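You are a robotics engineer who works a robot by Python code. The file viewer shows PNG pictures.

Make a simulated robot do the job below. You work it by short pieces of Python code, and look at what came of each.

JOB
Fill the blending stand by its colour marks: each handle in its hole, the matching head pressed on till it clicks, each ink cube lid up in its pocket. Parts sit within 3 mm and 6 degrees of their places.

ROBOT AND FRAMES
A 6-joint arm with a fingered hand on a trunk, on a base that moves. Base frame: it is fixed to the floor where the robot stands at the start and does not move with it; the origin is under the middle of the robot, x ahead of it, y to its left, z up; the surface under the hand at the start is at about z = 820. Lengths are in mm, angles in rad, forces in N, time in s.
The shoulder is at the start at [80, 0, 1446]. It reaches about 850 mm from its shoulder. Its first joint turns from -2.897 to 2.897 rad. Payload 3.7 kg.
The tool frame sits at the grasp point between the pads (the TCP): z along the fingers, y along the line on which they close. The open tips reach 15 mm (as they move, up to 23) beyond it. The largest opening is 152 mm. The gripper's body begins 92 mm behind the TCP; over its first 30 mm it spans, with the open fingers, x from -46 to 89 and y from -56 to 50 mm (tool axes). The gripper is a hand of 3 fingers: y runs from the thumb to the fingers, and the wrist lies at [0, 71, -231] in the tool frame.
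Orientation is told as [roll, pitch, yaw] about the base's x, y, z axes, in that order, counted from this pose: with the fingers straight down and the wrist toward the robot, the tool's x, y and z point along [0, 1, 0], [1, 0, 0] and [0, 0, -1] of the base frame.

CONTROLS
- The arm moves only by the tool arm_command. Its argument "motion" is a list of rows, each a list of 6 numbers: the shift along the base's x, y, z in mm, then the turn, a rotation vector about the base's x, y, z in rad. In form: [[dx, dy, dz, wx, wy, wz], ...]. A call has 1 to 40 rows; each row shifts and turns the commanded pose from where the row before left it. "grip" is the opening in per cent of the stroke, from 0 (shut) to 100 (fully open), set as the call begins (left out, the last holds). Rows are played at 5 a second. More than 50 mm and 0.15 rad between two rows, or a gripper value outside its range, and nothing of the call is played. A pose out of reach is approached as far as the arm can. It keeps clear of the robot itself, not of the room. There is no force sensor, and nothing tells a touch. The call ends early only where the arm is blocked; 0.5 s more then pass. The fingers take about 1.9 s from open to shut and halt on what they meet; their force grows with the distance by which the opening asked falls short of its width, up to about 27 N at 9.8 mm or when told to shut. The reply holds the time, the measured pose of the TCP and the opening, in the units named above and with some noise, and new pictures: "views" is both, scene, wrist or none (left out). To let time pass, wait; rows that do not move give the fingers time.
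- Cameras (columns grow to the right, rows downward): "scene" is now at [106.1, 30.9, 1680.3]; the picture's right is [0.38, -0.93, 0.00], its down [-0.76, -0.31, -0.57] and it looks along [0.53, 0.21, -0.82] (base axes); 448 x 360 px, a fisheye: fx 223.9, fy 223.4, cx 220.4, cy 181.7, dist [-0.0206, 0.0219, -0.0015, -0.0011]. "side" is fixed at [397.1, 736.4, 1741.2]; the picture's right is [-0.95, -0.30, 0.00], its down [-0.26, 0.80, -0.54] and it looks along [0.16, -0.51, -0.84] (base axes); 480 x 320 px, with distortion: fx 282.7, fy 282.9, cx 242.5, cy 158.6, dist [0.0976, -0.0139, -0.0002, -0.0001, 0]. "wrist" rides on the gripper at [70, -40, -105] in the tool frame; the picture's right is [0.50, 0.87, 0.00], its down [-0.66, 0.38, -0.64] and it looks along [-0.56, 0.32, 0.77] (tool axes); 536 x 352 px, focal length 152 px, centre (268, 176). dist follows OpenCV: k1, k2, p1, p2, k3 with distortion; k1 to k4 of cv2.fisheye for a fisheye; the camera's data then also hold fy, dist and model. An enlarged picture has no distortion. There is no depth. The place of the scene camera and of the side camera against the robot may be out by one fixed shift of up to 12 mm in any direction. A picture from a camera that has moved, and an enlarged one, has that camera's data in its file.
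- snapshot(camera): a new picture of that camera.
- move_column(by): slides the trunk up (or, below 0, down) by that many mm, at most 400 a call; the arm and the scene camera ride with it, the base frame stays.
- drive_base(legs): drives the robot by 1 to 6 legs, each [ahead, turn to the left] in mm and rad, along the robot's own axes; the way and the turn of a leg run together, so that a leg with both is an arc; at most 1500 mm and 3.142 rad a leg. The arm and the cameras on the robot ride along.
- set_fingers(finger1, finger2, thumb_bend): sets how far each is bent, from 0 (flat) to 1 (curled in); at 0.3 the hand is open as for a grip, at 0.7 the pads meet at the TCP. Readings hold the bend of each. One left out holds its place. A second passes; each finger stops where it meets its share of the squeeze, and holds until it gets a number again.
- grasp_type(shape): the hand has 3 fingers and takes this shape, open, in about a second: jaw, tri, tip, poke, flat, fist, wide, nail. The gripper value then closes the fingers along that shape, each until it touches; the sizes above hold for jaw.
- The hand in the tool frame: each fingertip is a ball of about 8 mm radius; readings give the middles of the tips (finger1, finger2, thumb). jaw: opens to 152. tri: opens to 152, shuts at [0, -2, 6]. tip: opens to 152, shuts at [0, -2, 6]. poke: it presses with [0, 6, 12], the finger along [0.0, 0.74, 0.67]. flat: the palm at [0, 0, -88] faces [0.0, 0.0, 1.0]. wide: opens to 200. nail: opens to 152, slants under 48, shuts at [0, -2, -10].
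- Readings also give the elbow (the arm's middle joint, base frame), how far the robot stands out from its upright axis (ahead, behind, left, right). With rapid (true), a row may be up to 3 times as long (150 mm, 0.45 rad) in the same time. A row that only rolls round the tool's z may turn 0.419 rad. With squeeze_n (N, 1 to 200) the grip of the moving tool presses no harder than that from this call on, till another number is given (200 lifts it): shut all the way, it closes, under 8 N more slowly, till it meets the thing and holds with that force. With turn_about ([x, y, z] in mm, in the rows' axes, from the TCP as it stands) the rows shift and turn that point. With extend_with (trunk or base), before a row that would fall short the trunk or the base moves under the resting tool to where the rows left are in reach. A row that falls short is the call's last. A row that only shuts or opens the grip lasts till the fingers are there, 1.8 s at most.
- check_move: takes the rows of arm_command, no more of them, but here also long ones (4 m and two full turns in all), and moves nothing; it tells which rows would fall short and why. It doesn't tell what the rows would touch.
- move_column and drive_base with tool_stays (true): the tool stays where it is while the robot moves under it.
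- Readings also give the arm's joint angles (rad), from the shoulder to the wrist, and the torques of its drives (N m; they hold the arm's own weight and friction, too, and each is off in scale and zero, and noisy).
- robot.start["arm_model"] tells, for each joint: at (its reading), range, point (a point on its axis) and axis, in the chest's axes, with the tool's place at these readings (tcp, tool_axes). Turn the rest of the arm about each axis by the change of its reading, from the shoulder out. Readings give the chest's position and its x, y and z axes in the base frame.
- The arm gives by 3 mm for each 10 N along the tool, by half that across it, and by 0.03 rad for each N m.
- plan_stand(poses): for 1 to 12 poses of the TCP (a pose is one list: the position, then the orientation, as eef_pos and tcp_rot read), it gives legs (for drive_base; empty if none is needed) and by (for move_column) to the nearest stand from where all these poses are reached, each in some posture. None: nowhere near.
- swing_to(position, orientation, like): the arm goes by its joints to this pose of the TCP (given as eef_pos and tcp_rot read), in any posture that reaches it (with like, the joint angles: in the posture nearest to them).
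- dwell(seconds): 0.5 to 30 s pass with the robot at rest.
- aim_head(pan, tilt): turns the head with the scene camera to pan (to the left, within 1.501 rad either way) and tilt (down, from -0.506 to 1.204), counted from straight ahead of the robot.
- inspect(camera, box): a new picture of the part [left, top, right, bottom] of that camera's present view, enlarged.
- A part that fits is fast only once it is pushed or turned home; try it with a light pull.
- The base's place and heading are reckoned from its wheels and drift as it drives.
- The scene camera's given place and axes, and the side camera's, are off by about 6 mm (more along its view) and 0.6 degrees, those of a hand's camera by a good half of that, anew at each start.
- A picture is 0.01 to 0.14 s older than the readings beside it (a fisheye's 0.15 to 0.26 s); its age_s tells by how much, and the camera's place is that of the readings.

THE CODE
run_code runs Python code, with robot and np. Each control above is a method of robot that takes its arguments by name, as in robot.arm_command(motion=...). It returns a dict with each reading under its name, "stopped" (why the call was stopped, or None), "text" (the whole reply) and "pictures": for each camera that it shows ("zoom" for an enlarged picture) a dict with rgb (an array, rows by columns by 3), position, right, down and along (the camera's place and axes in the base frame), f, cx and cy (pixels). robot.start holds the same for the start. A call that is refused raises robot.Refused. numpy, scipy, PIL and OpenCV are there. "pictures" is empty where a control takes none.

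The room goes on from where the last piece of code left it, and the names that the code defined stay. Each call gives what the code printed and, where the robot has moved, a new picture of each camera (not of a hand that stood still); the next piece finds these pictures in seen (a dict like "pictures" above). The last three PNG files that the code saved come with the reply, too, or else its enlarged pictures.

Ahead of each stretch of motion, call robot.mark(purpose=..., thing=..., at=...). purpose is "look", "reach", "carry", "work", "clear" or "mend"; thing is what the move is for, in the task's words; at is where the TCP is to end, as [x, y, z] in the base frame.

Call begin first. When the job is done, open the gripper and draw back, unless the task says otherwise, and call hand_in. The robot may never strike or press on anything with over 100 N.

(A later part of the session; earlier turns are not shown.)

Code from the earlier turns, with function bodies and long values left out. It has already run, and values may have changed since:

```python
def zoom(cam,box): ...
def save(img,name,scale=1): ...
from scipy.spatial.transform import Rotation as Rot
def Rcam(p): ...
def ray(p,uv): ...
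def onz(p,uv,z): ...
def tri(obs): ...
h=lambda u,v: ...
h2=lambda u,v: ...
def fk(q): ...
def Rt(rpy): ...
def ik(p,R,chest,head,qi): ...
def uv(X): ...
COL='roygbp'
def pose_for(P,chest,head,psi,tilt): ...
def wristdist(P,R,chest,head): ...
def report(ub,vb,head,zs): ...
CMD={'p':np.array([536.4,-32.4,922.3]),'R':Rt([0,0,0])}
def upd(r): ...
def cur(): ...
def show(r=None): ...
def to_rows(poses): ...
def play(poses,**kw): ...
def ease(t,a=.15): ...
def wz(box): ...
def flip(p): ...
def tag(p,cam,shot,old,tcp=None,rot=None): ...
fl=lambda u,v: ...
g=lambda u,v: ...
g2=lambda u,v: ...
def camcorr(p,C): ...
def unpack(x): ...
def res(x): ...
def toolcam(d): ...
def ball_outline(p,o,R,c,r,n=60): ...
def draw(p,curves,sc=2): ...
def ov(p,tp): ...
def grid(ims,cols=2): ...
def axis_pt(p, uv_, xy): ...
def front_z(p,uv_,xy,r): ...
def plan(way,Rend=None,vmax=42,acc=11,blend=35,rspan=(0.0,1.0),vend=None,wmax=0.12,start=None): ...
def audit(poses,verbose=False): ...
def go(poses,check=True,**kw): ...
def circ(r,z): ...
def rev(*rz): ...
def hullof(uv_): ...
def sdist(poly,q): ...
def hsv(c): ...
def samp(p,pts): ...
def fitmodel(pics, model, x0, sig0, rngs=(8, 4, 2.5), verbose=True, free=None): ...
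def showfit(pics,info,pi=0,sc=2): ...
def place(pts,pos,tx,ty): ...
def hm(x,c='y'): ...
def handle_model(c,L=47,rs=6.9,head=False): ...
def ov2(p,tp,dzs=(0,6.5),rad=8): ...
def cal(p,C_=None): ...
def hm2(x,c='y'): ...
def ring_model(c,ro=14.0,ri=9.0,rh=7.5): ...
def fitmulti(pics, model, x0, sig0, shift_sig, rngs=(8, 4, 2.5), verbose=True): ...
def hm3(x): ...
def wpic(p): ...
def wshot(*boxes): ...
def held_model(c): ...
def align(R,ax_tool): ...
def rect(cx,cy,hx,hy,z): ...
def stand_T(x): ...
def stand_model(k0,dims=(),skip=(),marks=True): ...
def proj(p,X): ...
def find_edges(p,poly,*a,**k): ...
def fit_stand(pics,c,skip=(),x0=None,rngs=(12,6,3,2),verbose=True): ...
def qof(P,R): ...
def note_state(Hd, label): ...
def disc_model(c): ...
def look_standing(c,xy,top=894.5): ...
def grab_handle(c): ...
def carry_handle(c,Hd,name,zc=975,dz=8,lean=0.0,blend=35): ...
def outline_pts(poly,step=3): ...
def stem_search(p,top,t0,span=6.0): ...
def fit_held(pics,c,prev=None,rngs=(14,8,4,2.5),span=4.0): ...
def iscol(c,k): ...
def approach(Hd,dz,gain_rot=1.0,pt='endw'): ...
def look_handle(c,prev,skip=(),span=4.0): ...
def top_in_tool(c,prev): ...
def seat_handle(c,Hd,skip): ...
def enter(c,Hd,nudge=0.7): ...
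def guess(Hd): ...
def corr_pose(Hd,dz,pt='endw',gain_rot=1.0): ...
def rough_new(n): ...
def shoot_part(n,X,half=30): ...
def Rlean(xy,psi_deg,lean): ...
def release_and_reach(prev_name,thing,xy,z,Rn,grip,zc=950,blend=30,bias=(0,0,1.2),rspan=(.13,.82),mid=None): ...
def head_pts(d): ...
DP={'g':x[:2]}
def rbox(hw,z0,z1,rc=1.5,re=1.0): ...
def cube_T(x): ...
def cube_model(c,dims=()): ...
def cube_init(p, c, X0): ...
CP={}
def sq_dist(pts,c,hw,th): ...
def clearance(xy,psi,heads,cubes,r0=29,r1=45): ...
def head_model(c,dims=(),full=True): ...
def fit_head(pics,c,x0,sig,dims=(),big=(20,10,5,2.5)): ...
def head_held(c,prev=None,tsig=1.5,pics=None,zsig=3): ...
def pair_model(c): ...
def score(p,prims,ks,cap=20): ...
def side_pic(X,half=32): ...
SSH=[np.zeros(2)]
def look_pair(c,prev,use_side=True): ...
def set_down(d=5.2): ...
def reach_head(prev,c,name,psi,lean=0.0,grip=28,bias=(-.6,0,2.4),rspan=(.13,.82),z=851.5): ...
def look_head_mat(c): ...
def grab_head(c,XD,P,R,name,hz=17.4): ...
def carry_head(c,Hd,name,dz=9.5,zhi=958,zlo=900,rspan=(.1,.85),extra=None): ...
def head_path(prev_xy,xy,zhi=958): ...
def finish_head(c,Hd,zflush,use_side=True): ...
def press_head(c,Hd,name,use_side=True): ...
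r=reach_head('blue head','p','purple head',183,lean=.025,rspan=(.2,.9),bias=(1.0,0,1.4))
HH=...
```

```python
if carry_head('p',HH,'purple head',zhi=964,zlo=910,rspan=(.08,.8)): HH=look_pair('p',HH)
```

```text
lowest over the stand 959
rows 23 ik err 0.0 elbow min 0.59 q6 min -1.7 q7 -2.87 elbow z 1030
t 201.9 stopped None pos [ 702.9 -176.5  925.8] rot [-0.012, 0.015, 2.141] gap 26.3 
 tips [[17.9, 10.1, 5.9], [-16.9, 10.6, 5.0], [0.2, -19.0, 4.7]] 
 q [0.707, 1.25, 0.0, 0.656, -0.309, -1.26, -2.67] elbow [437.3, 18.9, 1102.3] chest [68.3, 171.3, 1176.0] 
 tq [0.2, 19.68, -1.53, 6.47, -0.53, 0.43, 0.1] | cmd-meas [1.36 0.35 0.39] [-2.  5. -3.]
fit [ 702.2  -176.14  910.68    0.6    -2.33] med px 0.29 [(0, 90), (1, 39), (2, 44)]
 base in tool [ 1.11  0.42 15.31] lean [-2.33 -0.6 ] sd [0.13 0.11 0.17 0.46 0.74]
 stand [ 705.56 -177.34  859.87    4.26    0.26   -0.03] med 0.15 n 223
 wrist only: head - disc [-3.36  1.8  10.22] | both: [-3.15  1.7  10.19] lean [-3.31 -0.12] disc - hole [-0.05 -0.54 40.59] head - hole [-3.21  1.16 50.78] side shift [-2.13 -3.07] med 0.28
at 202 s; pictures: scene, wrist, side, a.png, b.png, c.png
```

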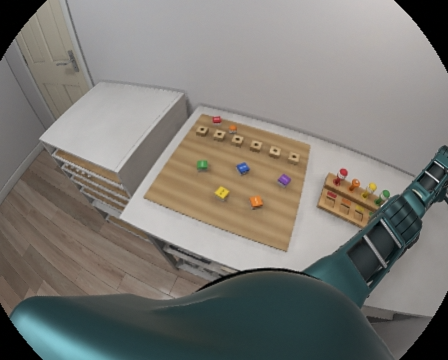

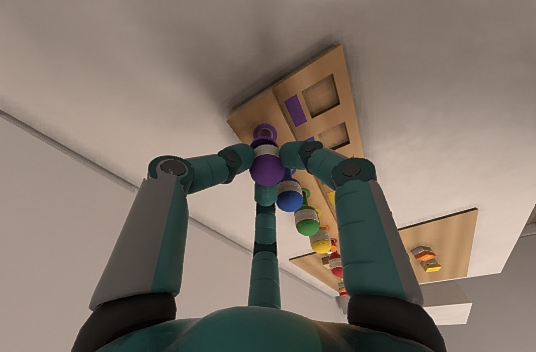

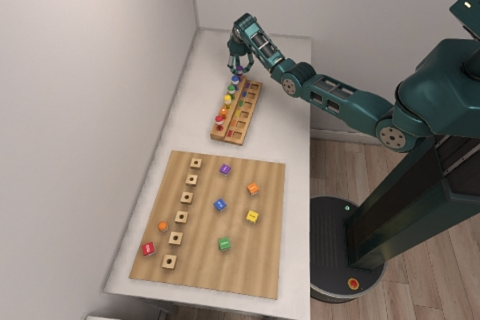

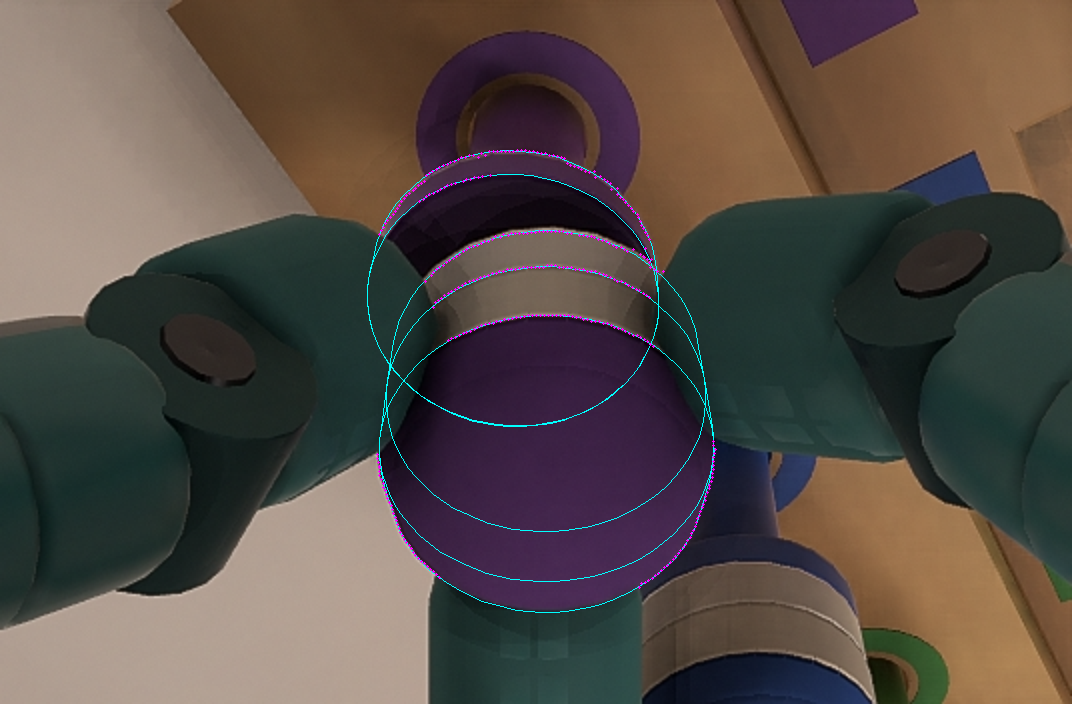

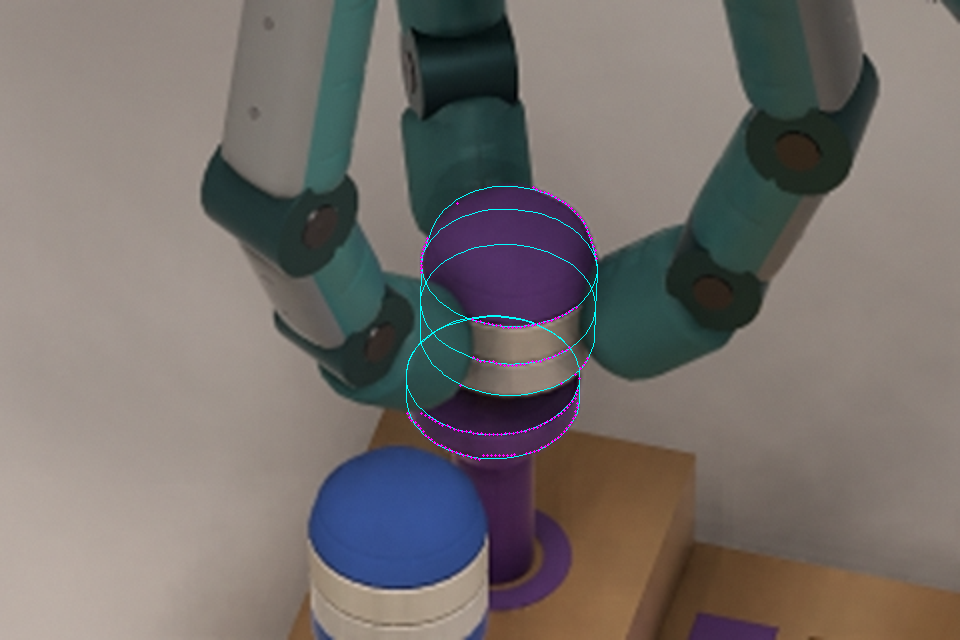

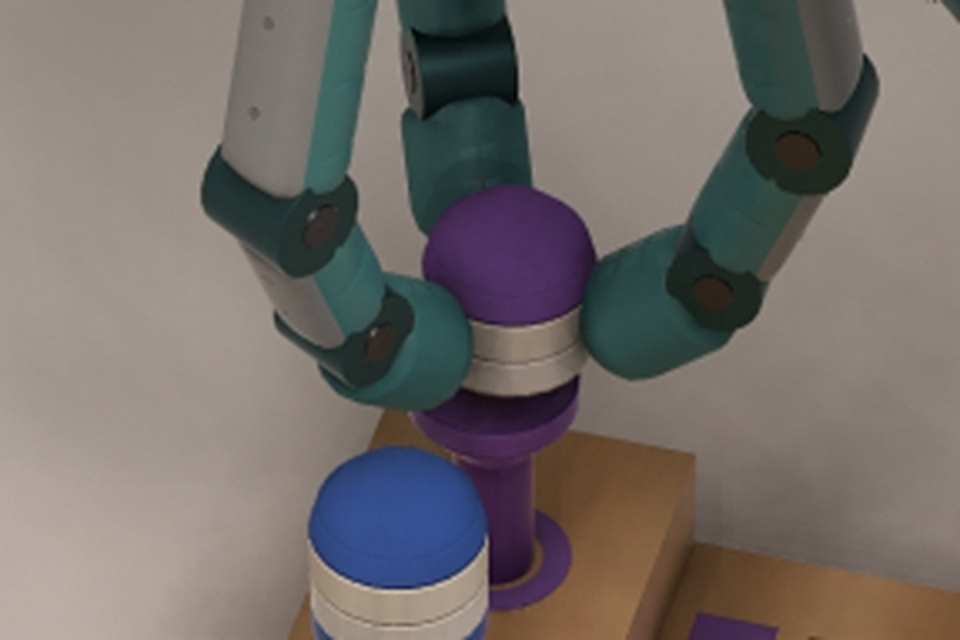

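```python
def press_head(c,Hd,name,use_side=True,rv=(0,0,0)):
    robot.mark(purpose='work',thing=name,at=[round(CMD['p'][0]),round(CMD['p'][1]),915])
    Q=Rot.from_rotvec(rv).as_matrix(); arm=Hd['basew']-Hd['P']; Rn=Q@CMD['R']
    p0=CMD['p']+arm-Q@arm; n=np.linalg.norm(Hd['off'][:2]); d=-Hd['off'][:2]*max(.7,1-.3/n); hz=Hd['off'][2]; zflush=p0[2]-hz
    play([(p0+[*d,-(hz-7.6)*.7],Rn),(p0+[*d,-(hz-6.3)],Rn),(p0+[*d,-(hz-3.0)],Rn)]); show()
    Hd=look_pair(c,Hd,use_side)
    if Hd['off'][2]>5.3 or np.linalg.norm(Hd['off'][:2])>1.0: print('NOT ON THE STUD'); Hd['zflush']=zflush; return Hd,False
    return finish_head(c,Hd,zflush,use_side)
SSH[0]=np.array([-1.3,-2.5])
HH,ok=press_head('p',HH,'purple head',rv=(0,.013,0))
```

```text
t 203.1 stopped None pos [ 705.8 -177.1  920.7] rot [0.003, 0.008, 2.143] gap 26.3 
 tips [[17.9, 10.1, 5.9], [-16.9, 10.6, 5.0], [0.2, -19.0, 4.7]] 
 q [0.703, 1.309, 0.0, 0.506, -0.328, -1.185, -2.642] elbow [441.9, 16.4, 1124.4] chest [68.0, 171.5, 1176.0] 
 tq [0.43, 18.11, -1.56, 5.73, -0.45, 0.39, 0.13] | cmd-meas [ 1.55 -0.61 -1.71] [-0.  1. -4.]
fit [ 705.45 -177.31  905.92    0.25   -2.  ] med px 0.29 [(0, 88), (1, 39), (2, 44)]
 base in tool [ 0.87  0.31 15.35] lean [-2.   -0.25] sd [0.11 0.11 0.17 0.46 0.66]
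 stand [ 704.22 -176.85  860.33    4.31    0.19    0.03] med 0.15 n 221
 wrist only: head - disc [0.38 0.39 5.  ] | both: [0.17 0.27 5.12] lean [-2.14 -0.08] disc - hole [ 1.06 -0.76 40.49] head - hole [ 1.23 -0.48 45.61] side shift [-1.05 -2.68] med 0.3
t 204.4 stopped None pos [ 707.1 -177.2  914.3] rot [0.0, 0.012, 2.143] gap 26.9 
 tips [[18.3, 9.6, 4.7], [-16.2, 10.0, 4.8], [0.2, -19.0, 4.7]] 
 q [0.703, 1.297, 0.0, 0.504, -0.33, -1.168, -2.635] elbow [441.6, 16.6, 1118.0] chest [66.6, 171.1, 1176.9] 
 tq [0.69, 13.81, -1.41, 2.95, -0.2, -0.03, 0.07] | cmd-meas [-0.28 -0.13 -6.31] [ 1.  6. -4.]
t 205.5 stopped None pos [ 705.9 -177.5  920.7] rot [0.001, 0.007, 2.142] gap 26.9 
 tips [[18.3, 9.6, 4.7], [-16.9, 10.9, 5.4], [0.2, -19.0, 4.7]] 
 q [0.702, 1.304, 0.0, 0.52, -0.326, -1.196, -2.646] elbow [440.9, 15.4, 1122.3] chest [68.0, 171.0, 1175.9] 
 tq [0.1, 20.01, -1.41, 6.7, -0.54, 0.47, 0.1] | cmd-meas [0.92 0.17 0.79] [-2.  2. -3.]
fit [ 705.24 -178.14  906.55   -1.78    0.36] med px 0.27 [(0, 88), (1, 40), (2, 44)]
 base in tool [ 1.59 -0.02 14.85] lean [0.36 1.78] sd [0.1  0.1  0.16 0.44 0.67]
 stand [ 705.23 -177.41  860.16    4.41    0.24   -0.01] med 0.16 n 233
 wrist only: head - disc [-0.9  -1.33  1.05] | both: [-0.56 -0.8   0.55] lean [1.17 1.48] disc - hole [ 0.49  0.17 45.73] head - hole [-0.07 -0.63 46.28] side shift [-1.53 -3.53] med 0.29
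LIFT 5.9 GAP 0.5
at 206 s; pictures: scene, wrist, side, a.png, b.png, c.png
```

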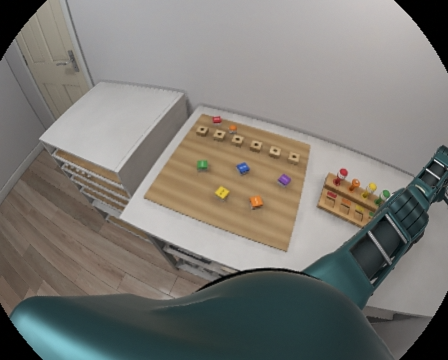

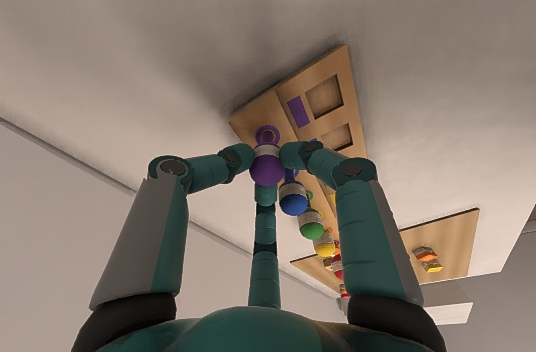

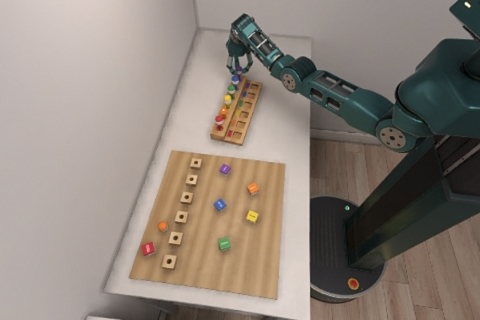

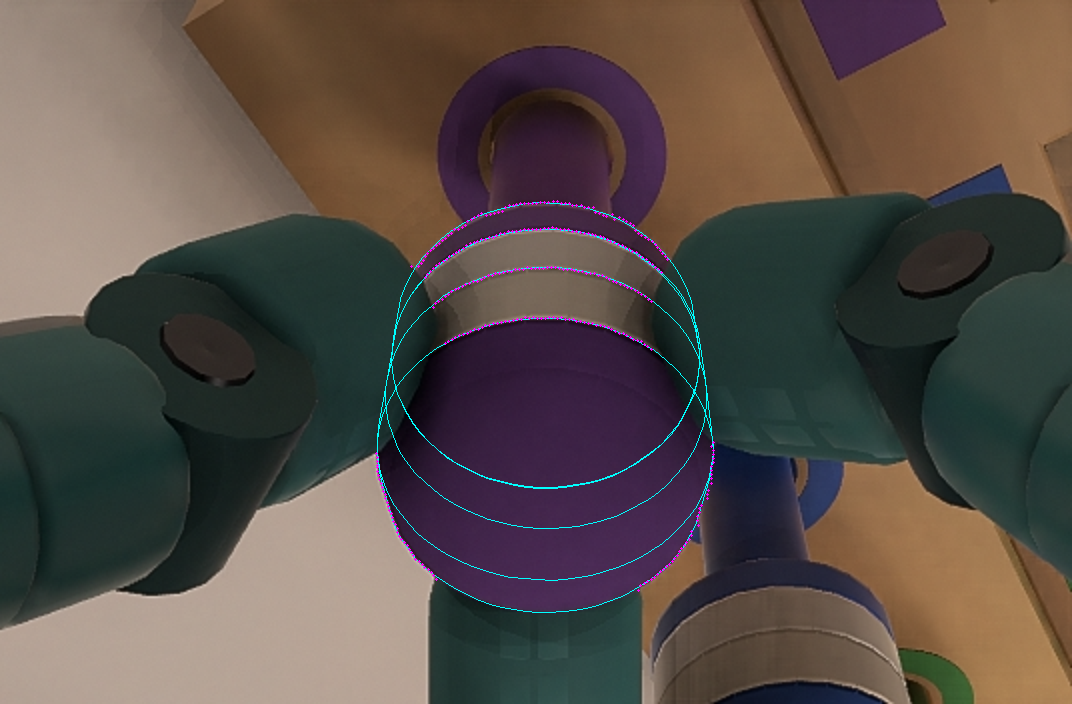

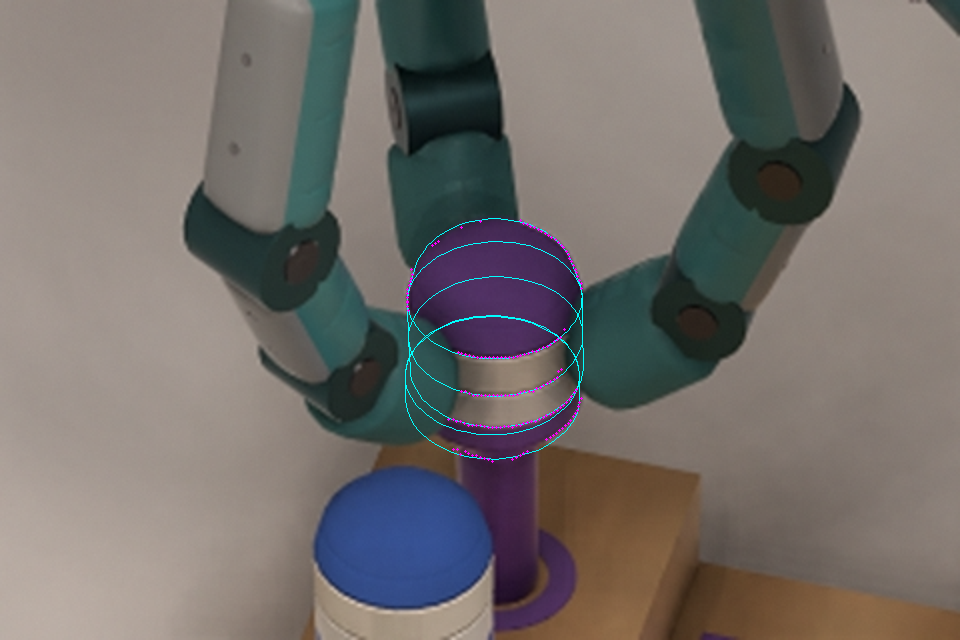

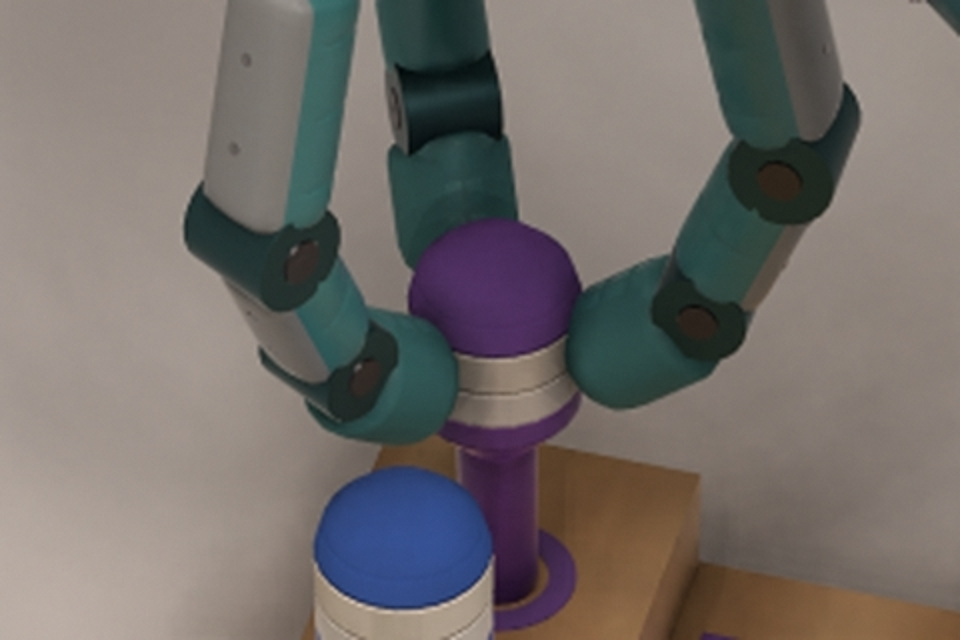

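```python
DP['o']=np.array([729.4,525.2])
cl=[(round(clearance(DP['o'],ps_,[],COL,28,44),1),ps_) for ps_ in range(184,197)]; print(cl); psi=max(cl)[1]
set_down(6.4)
r=reach_head('purple head','o','orange head',psi,lean=.075,grip=27,rspan=(.25,.92),bias=(1.2,0.3,0.8))
if r:
    XD,P,R=look_head_mat('o')
    p=shoot_part('Cr',np.r_[CP['r'][:2],845],26)
    if p is not None: x,info=fitmodel([p],cube_model('r'),[*CP['r'],0,0],[3,3,.3,10,.01,.01],rngs=(20,10,5,3,2))
    if np.linalg.norm((XD-P)[:2])<5: HH=grab_head('o',XD,P,R,'orange head',hz=17.8)
```

```text
[(np.float64(-1.9), 184), (np.float64(-1.2), 185), (np.float64(-0.6), 186), (np.float64(0.0), 187), (np.float64(0.7), 188), (np.float64(1.3), 189), (np.float64(2.0), 190), (np.float64(1.4), 191), (np.float64(0.7), 192), (np.float64(0.1), 193), (np.float64(-0.5), 194), (np.float64(-1.2), 195), (np.float64(-1.8), 196)]
 set down at [706.6, -177.1, 915.0]
rows 27 ik err 0.0 elbow min 0.47 q6 min -1.77 q7 -2.86 elbow z 1006
opened to 41.4
t 213.3 stopped None pos [728.5 527.2 851.3] rot [-0.028, 0.07, -2.97] gap 41.8 
 tips [[25.2, 13.8, 5.8], [-24.7, 14.4, 5.3], [-1.0, -27.8, 6.2]] 
 q [-0.393, 1.166, 0.0, 0.552, -0.3, -1.004, -2.667] elbow [422.0, 360.5, 1072.3] chest [67.9, 171.4, 1176.0] 
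 tq [0.37, 18.48, -1.44, 6.97, -0.49, 0.48, 0.12] | cmd-meas [ 2.1 -1.7  1. ] [-2. -1.  2.]
fit [729.23 525.49 826.3   -0.     0.  ] med px 0.25 [(0, 149), (1, 65), (2, 51)]
 head - tcp [  0.85  -0.99 -25.65]
fit [736.15 602.4  827.53  72.96   0.    -0.  ] med px 0.37 [(0, 154), (1, 82)]
t 215.7 stopped None pos [728.7 524.6 843.6] rot [-0.028, 0.068, -2.969] gap 26.8 
 tips [[17.7, 10.1, 5.0], [-18.5, 9.7, 5.2], [-0.2, -17.9, 4.8]] 
 q [-0.393, 1.166, 0.0, 0.518, -0.307, -0.972, -2.656] elbow [422.1, 360.6, 1072.9] chest [67.9, 171.3, 1176.0] 
 tq [0.55, 19.16, -1.38, 6.68, -0.42, 0.44, 0.04] | cmd-meas [2.39 0.27 0.85] [-2. -3.  1.]
fit [728.12 524.26 828.65  -0.32  -3.53] med px 0.29 [(0, 99), (1, 37), (2, 37)]
 base in tool [ 1.37  2.12 15.01] lean [-3.53  0.32] sd [0.1  0.13 0.15 0.62 0.6 ]
at 216 s; pictures: scene, wrist, side, a.png, b.png
```

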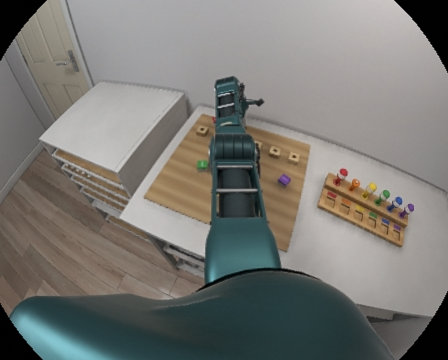

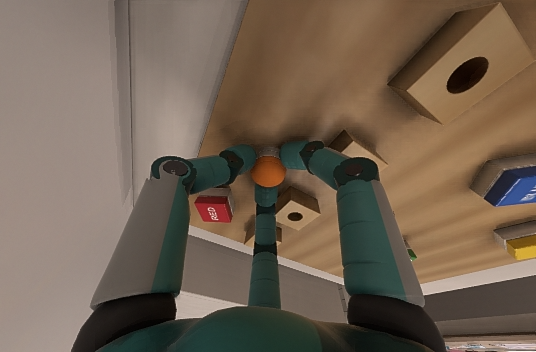

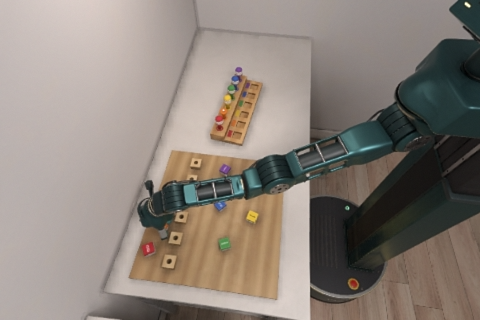

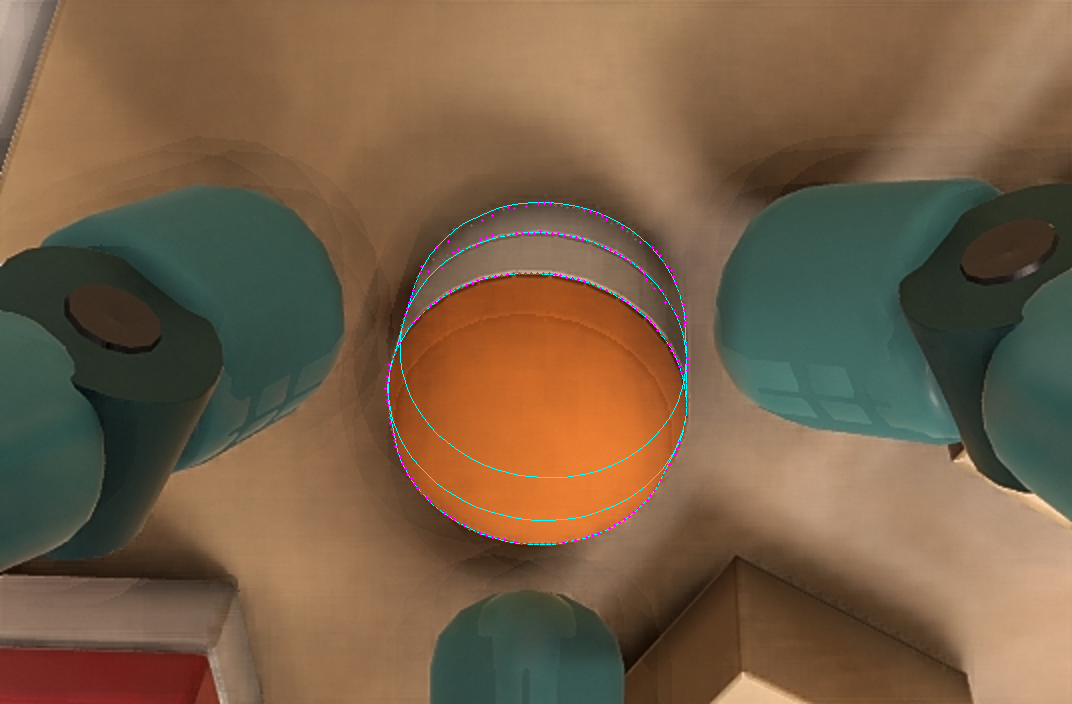

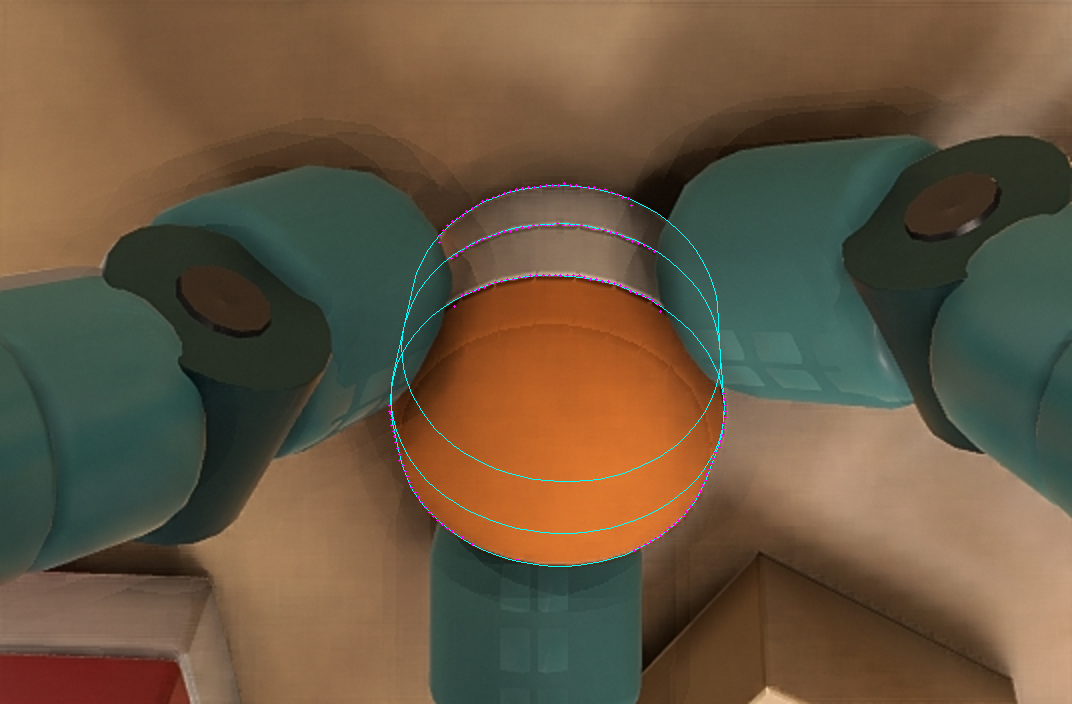

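```python
import inspect as _i
SSH[0]=np.array([-.3,-1.9])
if carry_head('o',HH,'orange head',zhi=964,zlo=910,rspan=(.08,.8)): HH=look_pair('o',HH)
```

```text
lowest over the stand 959
rows 24 ik err 0.0 elbow min 0.52 q6 min -1.86 q7 -2.76 elbow z 995
t 221.0 stopped None pos [693.7  48.4 924.9] rot [-0.035, 0.049, 2.14] gap 26.9 
 tips [[17.8, 10.0, 4.9], [-18.5, 9.7, 5.2], [-0.1, -17.0, 4.6]] 
 q [0.325, 0.906, 0.0, 1.443, -0.529, -1.754, -2.532] elbow [434.2, 144.0, 991.9] chest [68.0, 171.1, 1176.0] 
 tq [0.47, 16.69, -1.36, 5.63, -0.53, 0.32, 0.05] | cmd-meas [ 0.81 -2.02  1.23] [-2.  3. -2.]
fit [692.44  48.53 909.28  -0.66  -0.95] med px 0.23 [(0, 66), (1, 36), (2, 29)]
 base in tool [ 0.54  2.43 15.39] lean [-0.95  0.66] sd [0.16 0.12 0.17 0.57 0.93]
 stand [692.68  46.92 859.43   4.52   0.38  -0.01] med 0.23 n 372
 wrist only: head - disc [-0.23  2.21  9.25] | both: [-0.16  2.28  9.06] lean [-1.67  1.03] disc - hole [ 0.02 -0.69 40.74] head - hole [-0.14  1.59 49.8 ] side shift [ 0.05 -1.1 ] med 0.26
at 221 s; pictures: scene, wrist, side, a.png, b.png, c.png
```

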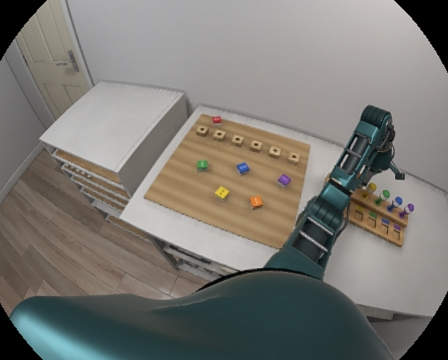

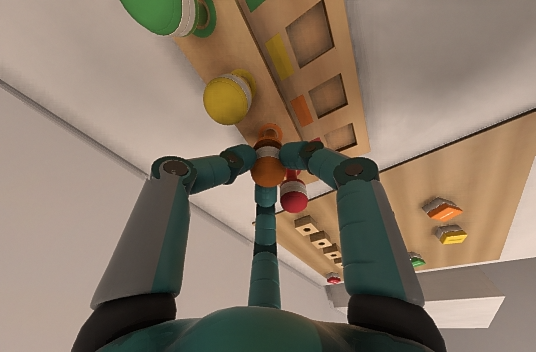

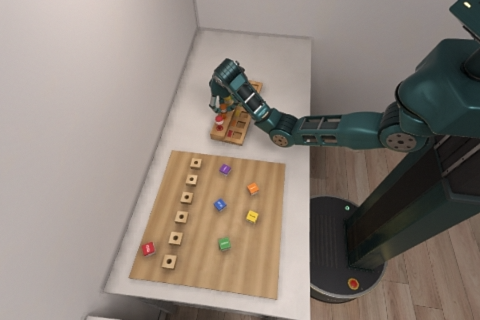

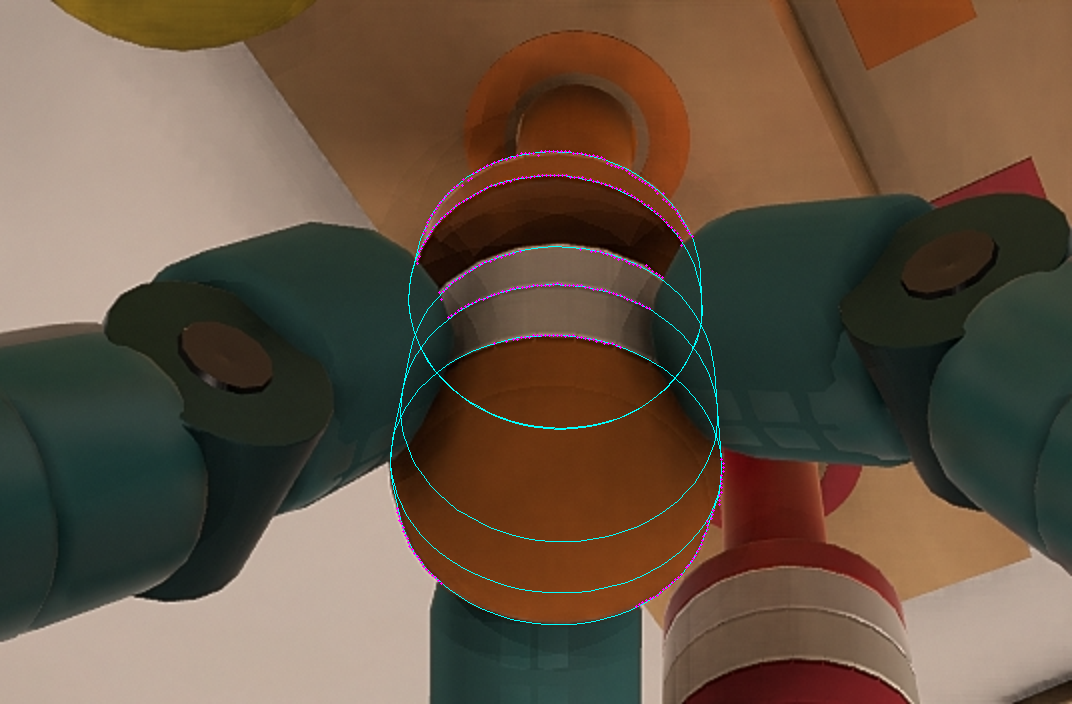

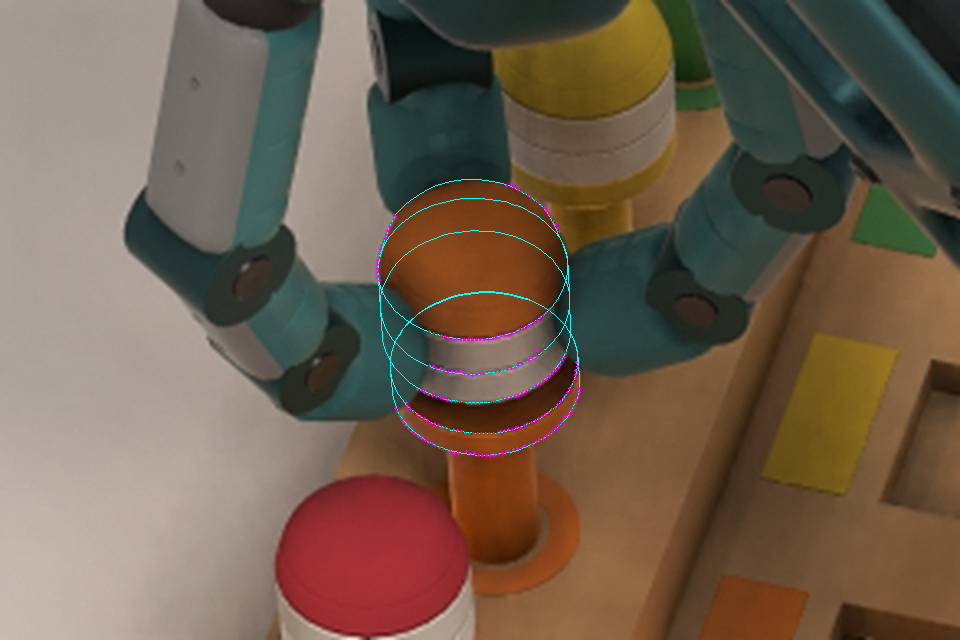

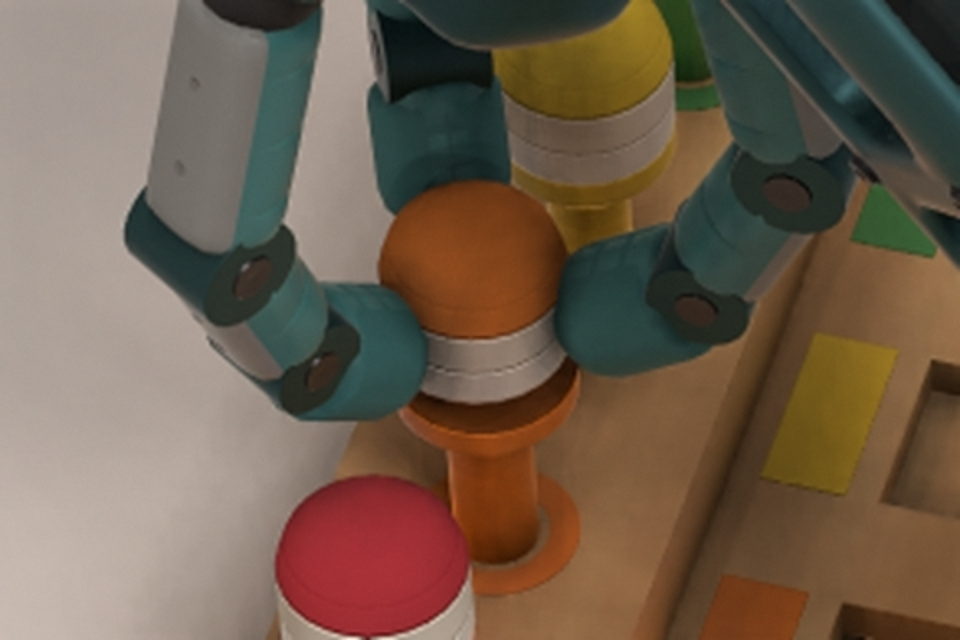

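```python
SSH[0]=np.array([.05,-1.1])
HH,ok=press_head('o',HH,'orange head',rv=(.007,.012,0)); print(ok)
```

```text
t 222.1 stopped None pos [694.7  45.  921.8] rot [-0.026, 0.04, 2.137] gap 26.9 
 tips [[17.8, 10.0, 4.9], [-18.5, 9.7, 5.2], [-0.1, -17.0, 4.6]] 
 q [0.33, 0.906, 0.0, 1.422, -0.525, -1.747, -2.531] elbow [436.2, 141.6, 995.5] chest [67.7, 171.2, 1176.0] 
 tq [0.58, 15.61, -1.46, 4.5, -0.43, 0.24, 0.08] | cmd-meas [ 0.13 -0.71 -1.75] [2. 3. 1.]
fit [692.41  46.39 906.01  -1.3   -0.07] med px 0.27 [(0, 64), (1, 36), (2, 36)]
 base in tool [ 0.65  2.25 15.19] lean [-0.07  1.3 ] sd [0.16 0.16 0.17 0.71 0.98]
 stand [692.79  46.87 860.3    4.42   0.48   0.03] med 0.21 n 368
 wrist only: head - disc [-0.1   0.21  4.97] | both: [-0.21  0.18  4.97] lean [0.06 1.33] disc - hole [-0.2  -0.65 40.71] head - hole [-0.41 -0.47 45.68] side shift [-0.14 -1.96] med 0.28
t 223.4 stopped None pos [692.6  45.8 914.1] rot [-0.031, 0.043, 2.138] gap 26.8 
 tips [[18.6, 9.1, 4.0], [-18.5, 9.7, 5.2], [-0.4, -17.6, 5.1]] 
 q [0.33, 0.892, 0.0, 1.421, -0.524, -1.731, -2.522] elbow [431.6, 141.4, 989.0] chest [67.3, 171.5, 1176.0] 
 tq [0.6, 11.32, -1.4, 1.9, -0.13, -0.26, 0.0] | cmd-meas [ 2.34 -1.18 -5.05] [ 2.  8. -0.]
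t 224.5 stopped None pos [694.9  44.2 920.2] rot [-0.027, 0.038, 2.138] gap 26.8 
 tips [[18.0, 9.8, 4.8], [-18.5, 9.7, 5.2], [-0.4, -17.6, 5.1]] 
 q [0.33, 0.911, 0.0, 1.419, -0.524, -1.749, -2.532] elbow [433.5, 139.8, 996.5] chest [68.1, 170.3, 1176.9] 
 tq [0.7, 17.06, -1.44, 5.64, -0.58, 0.44, 0.07] | cmd-meas [0.04 0.42 2.35] [ 0.  2. -0.]
fit [692.81  45.42 906.03  -2.51   1.1 ] med px 0.26 [(0, 39), (1, 35), (2, 42)]
 base in tool [ 1.04  1.99 15.06] lean [1.1  2.51] sd [0.14 0.12 0.17 0.76 1.04]
 stand [692.81  46.49 859.01   4.39   0.55  -0.03] med 0.22 n 373
 wrist only: head - disc [-0.9  -1.98  2.12] | both: [-1.13 -1.86  2.26] lean [2.29 2.13] disc - hole [ 0.98  0.78 44.84] head - hole [-0.15 -1.08 47.1 ] side shift [ 0.13 -1.6 ] med 0.32
LIFT 6.7 GAP 2.3
True
at 224 s; pictures: scene, wrist, side, a.png, b.png, c.png
```

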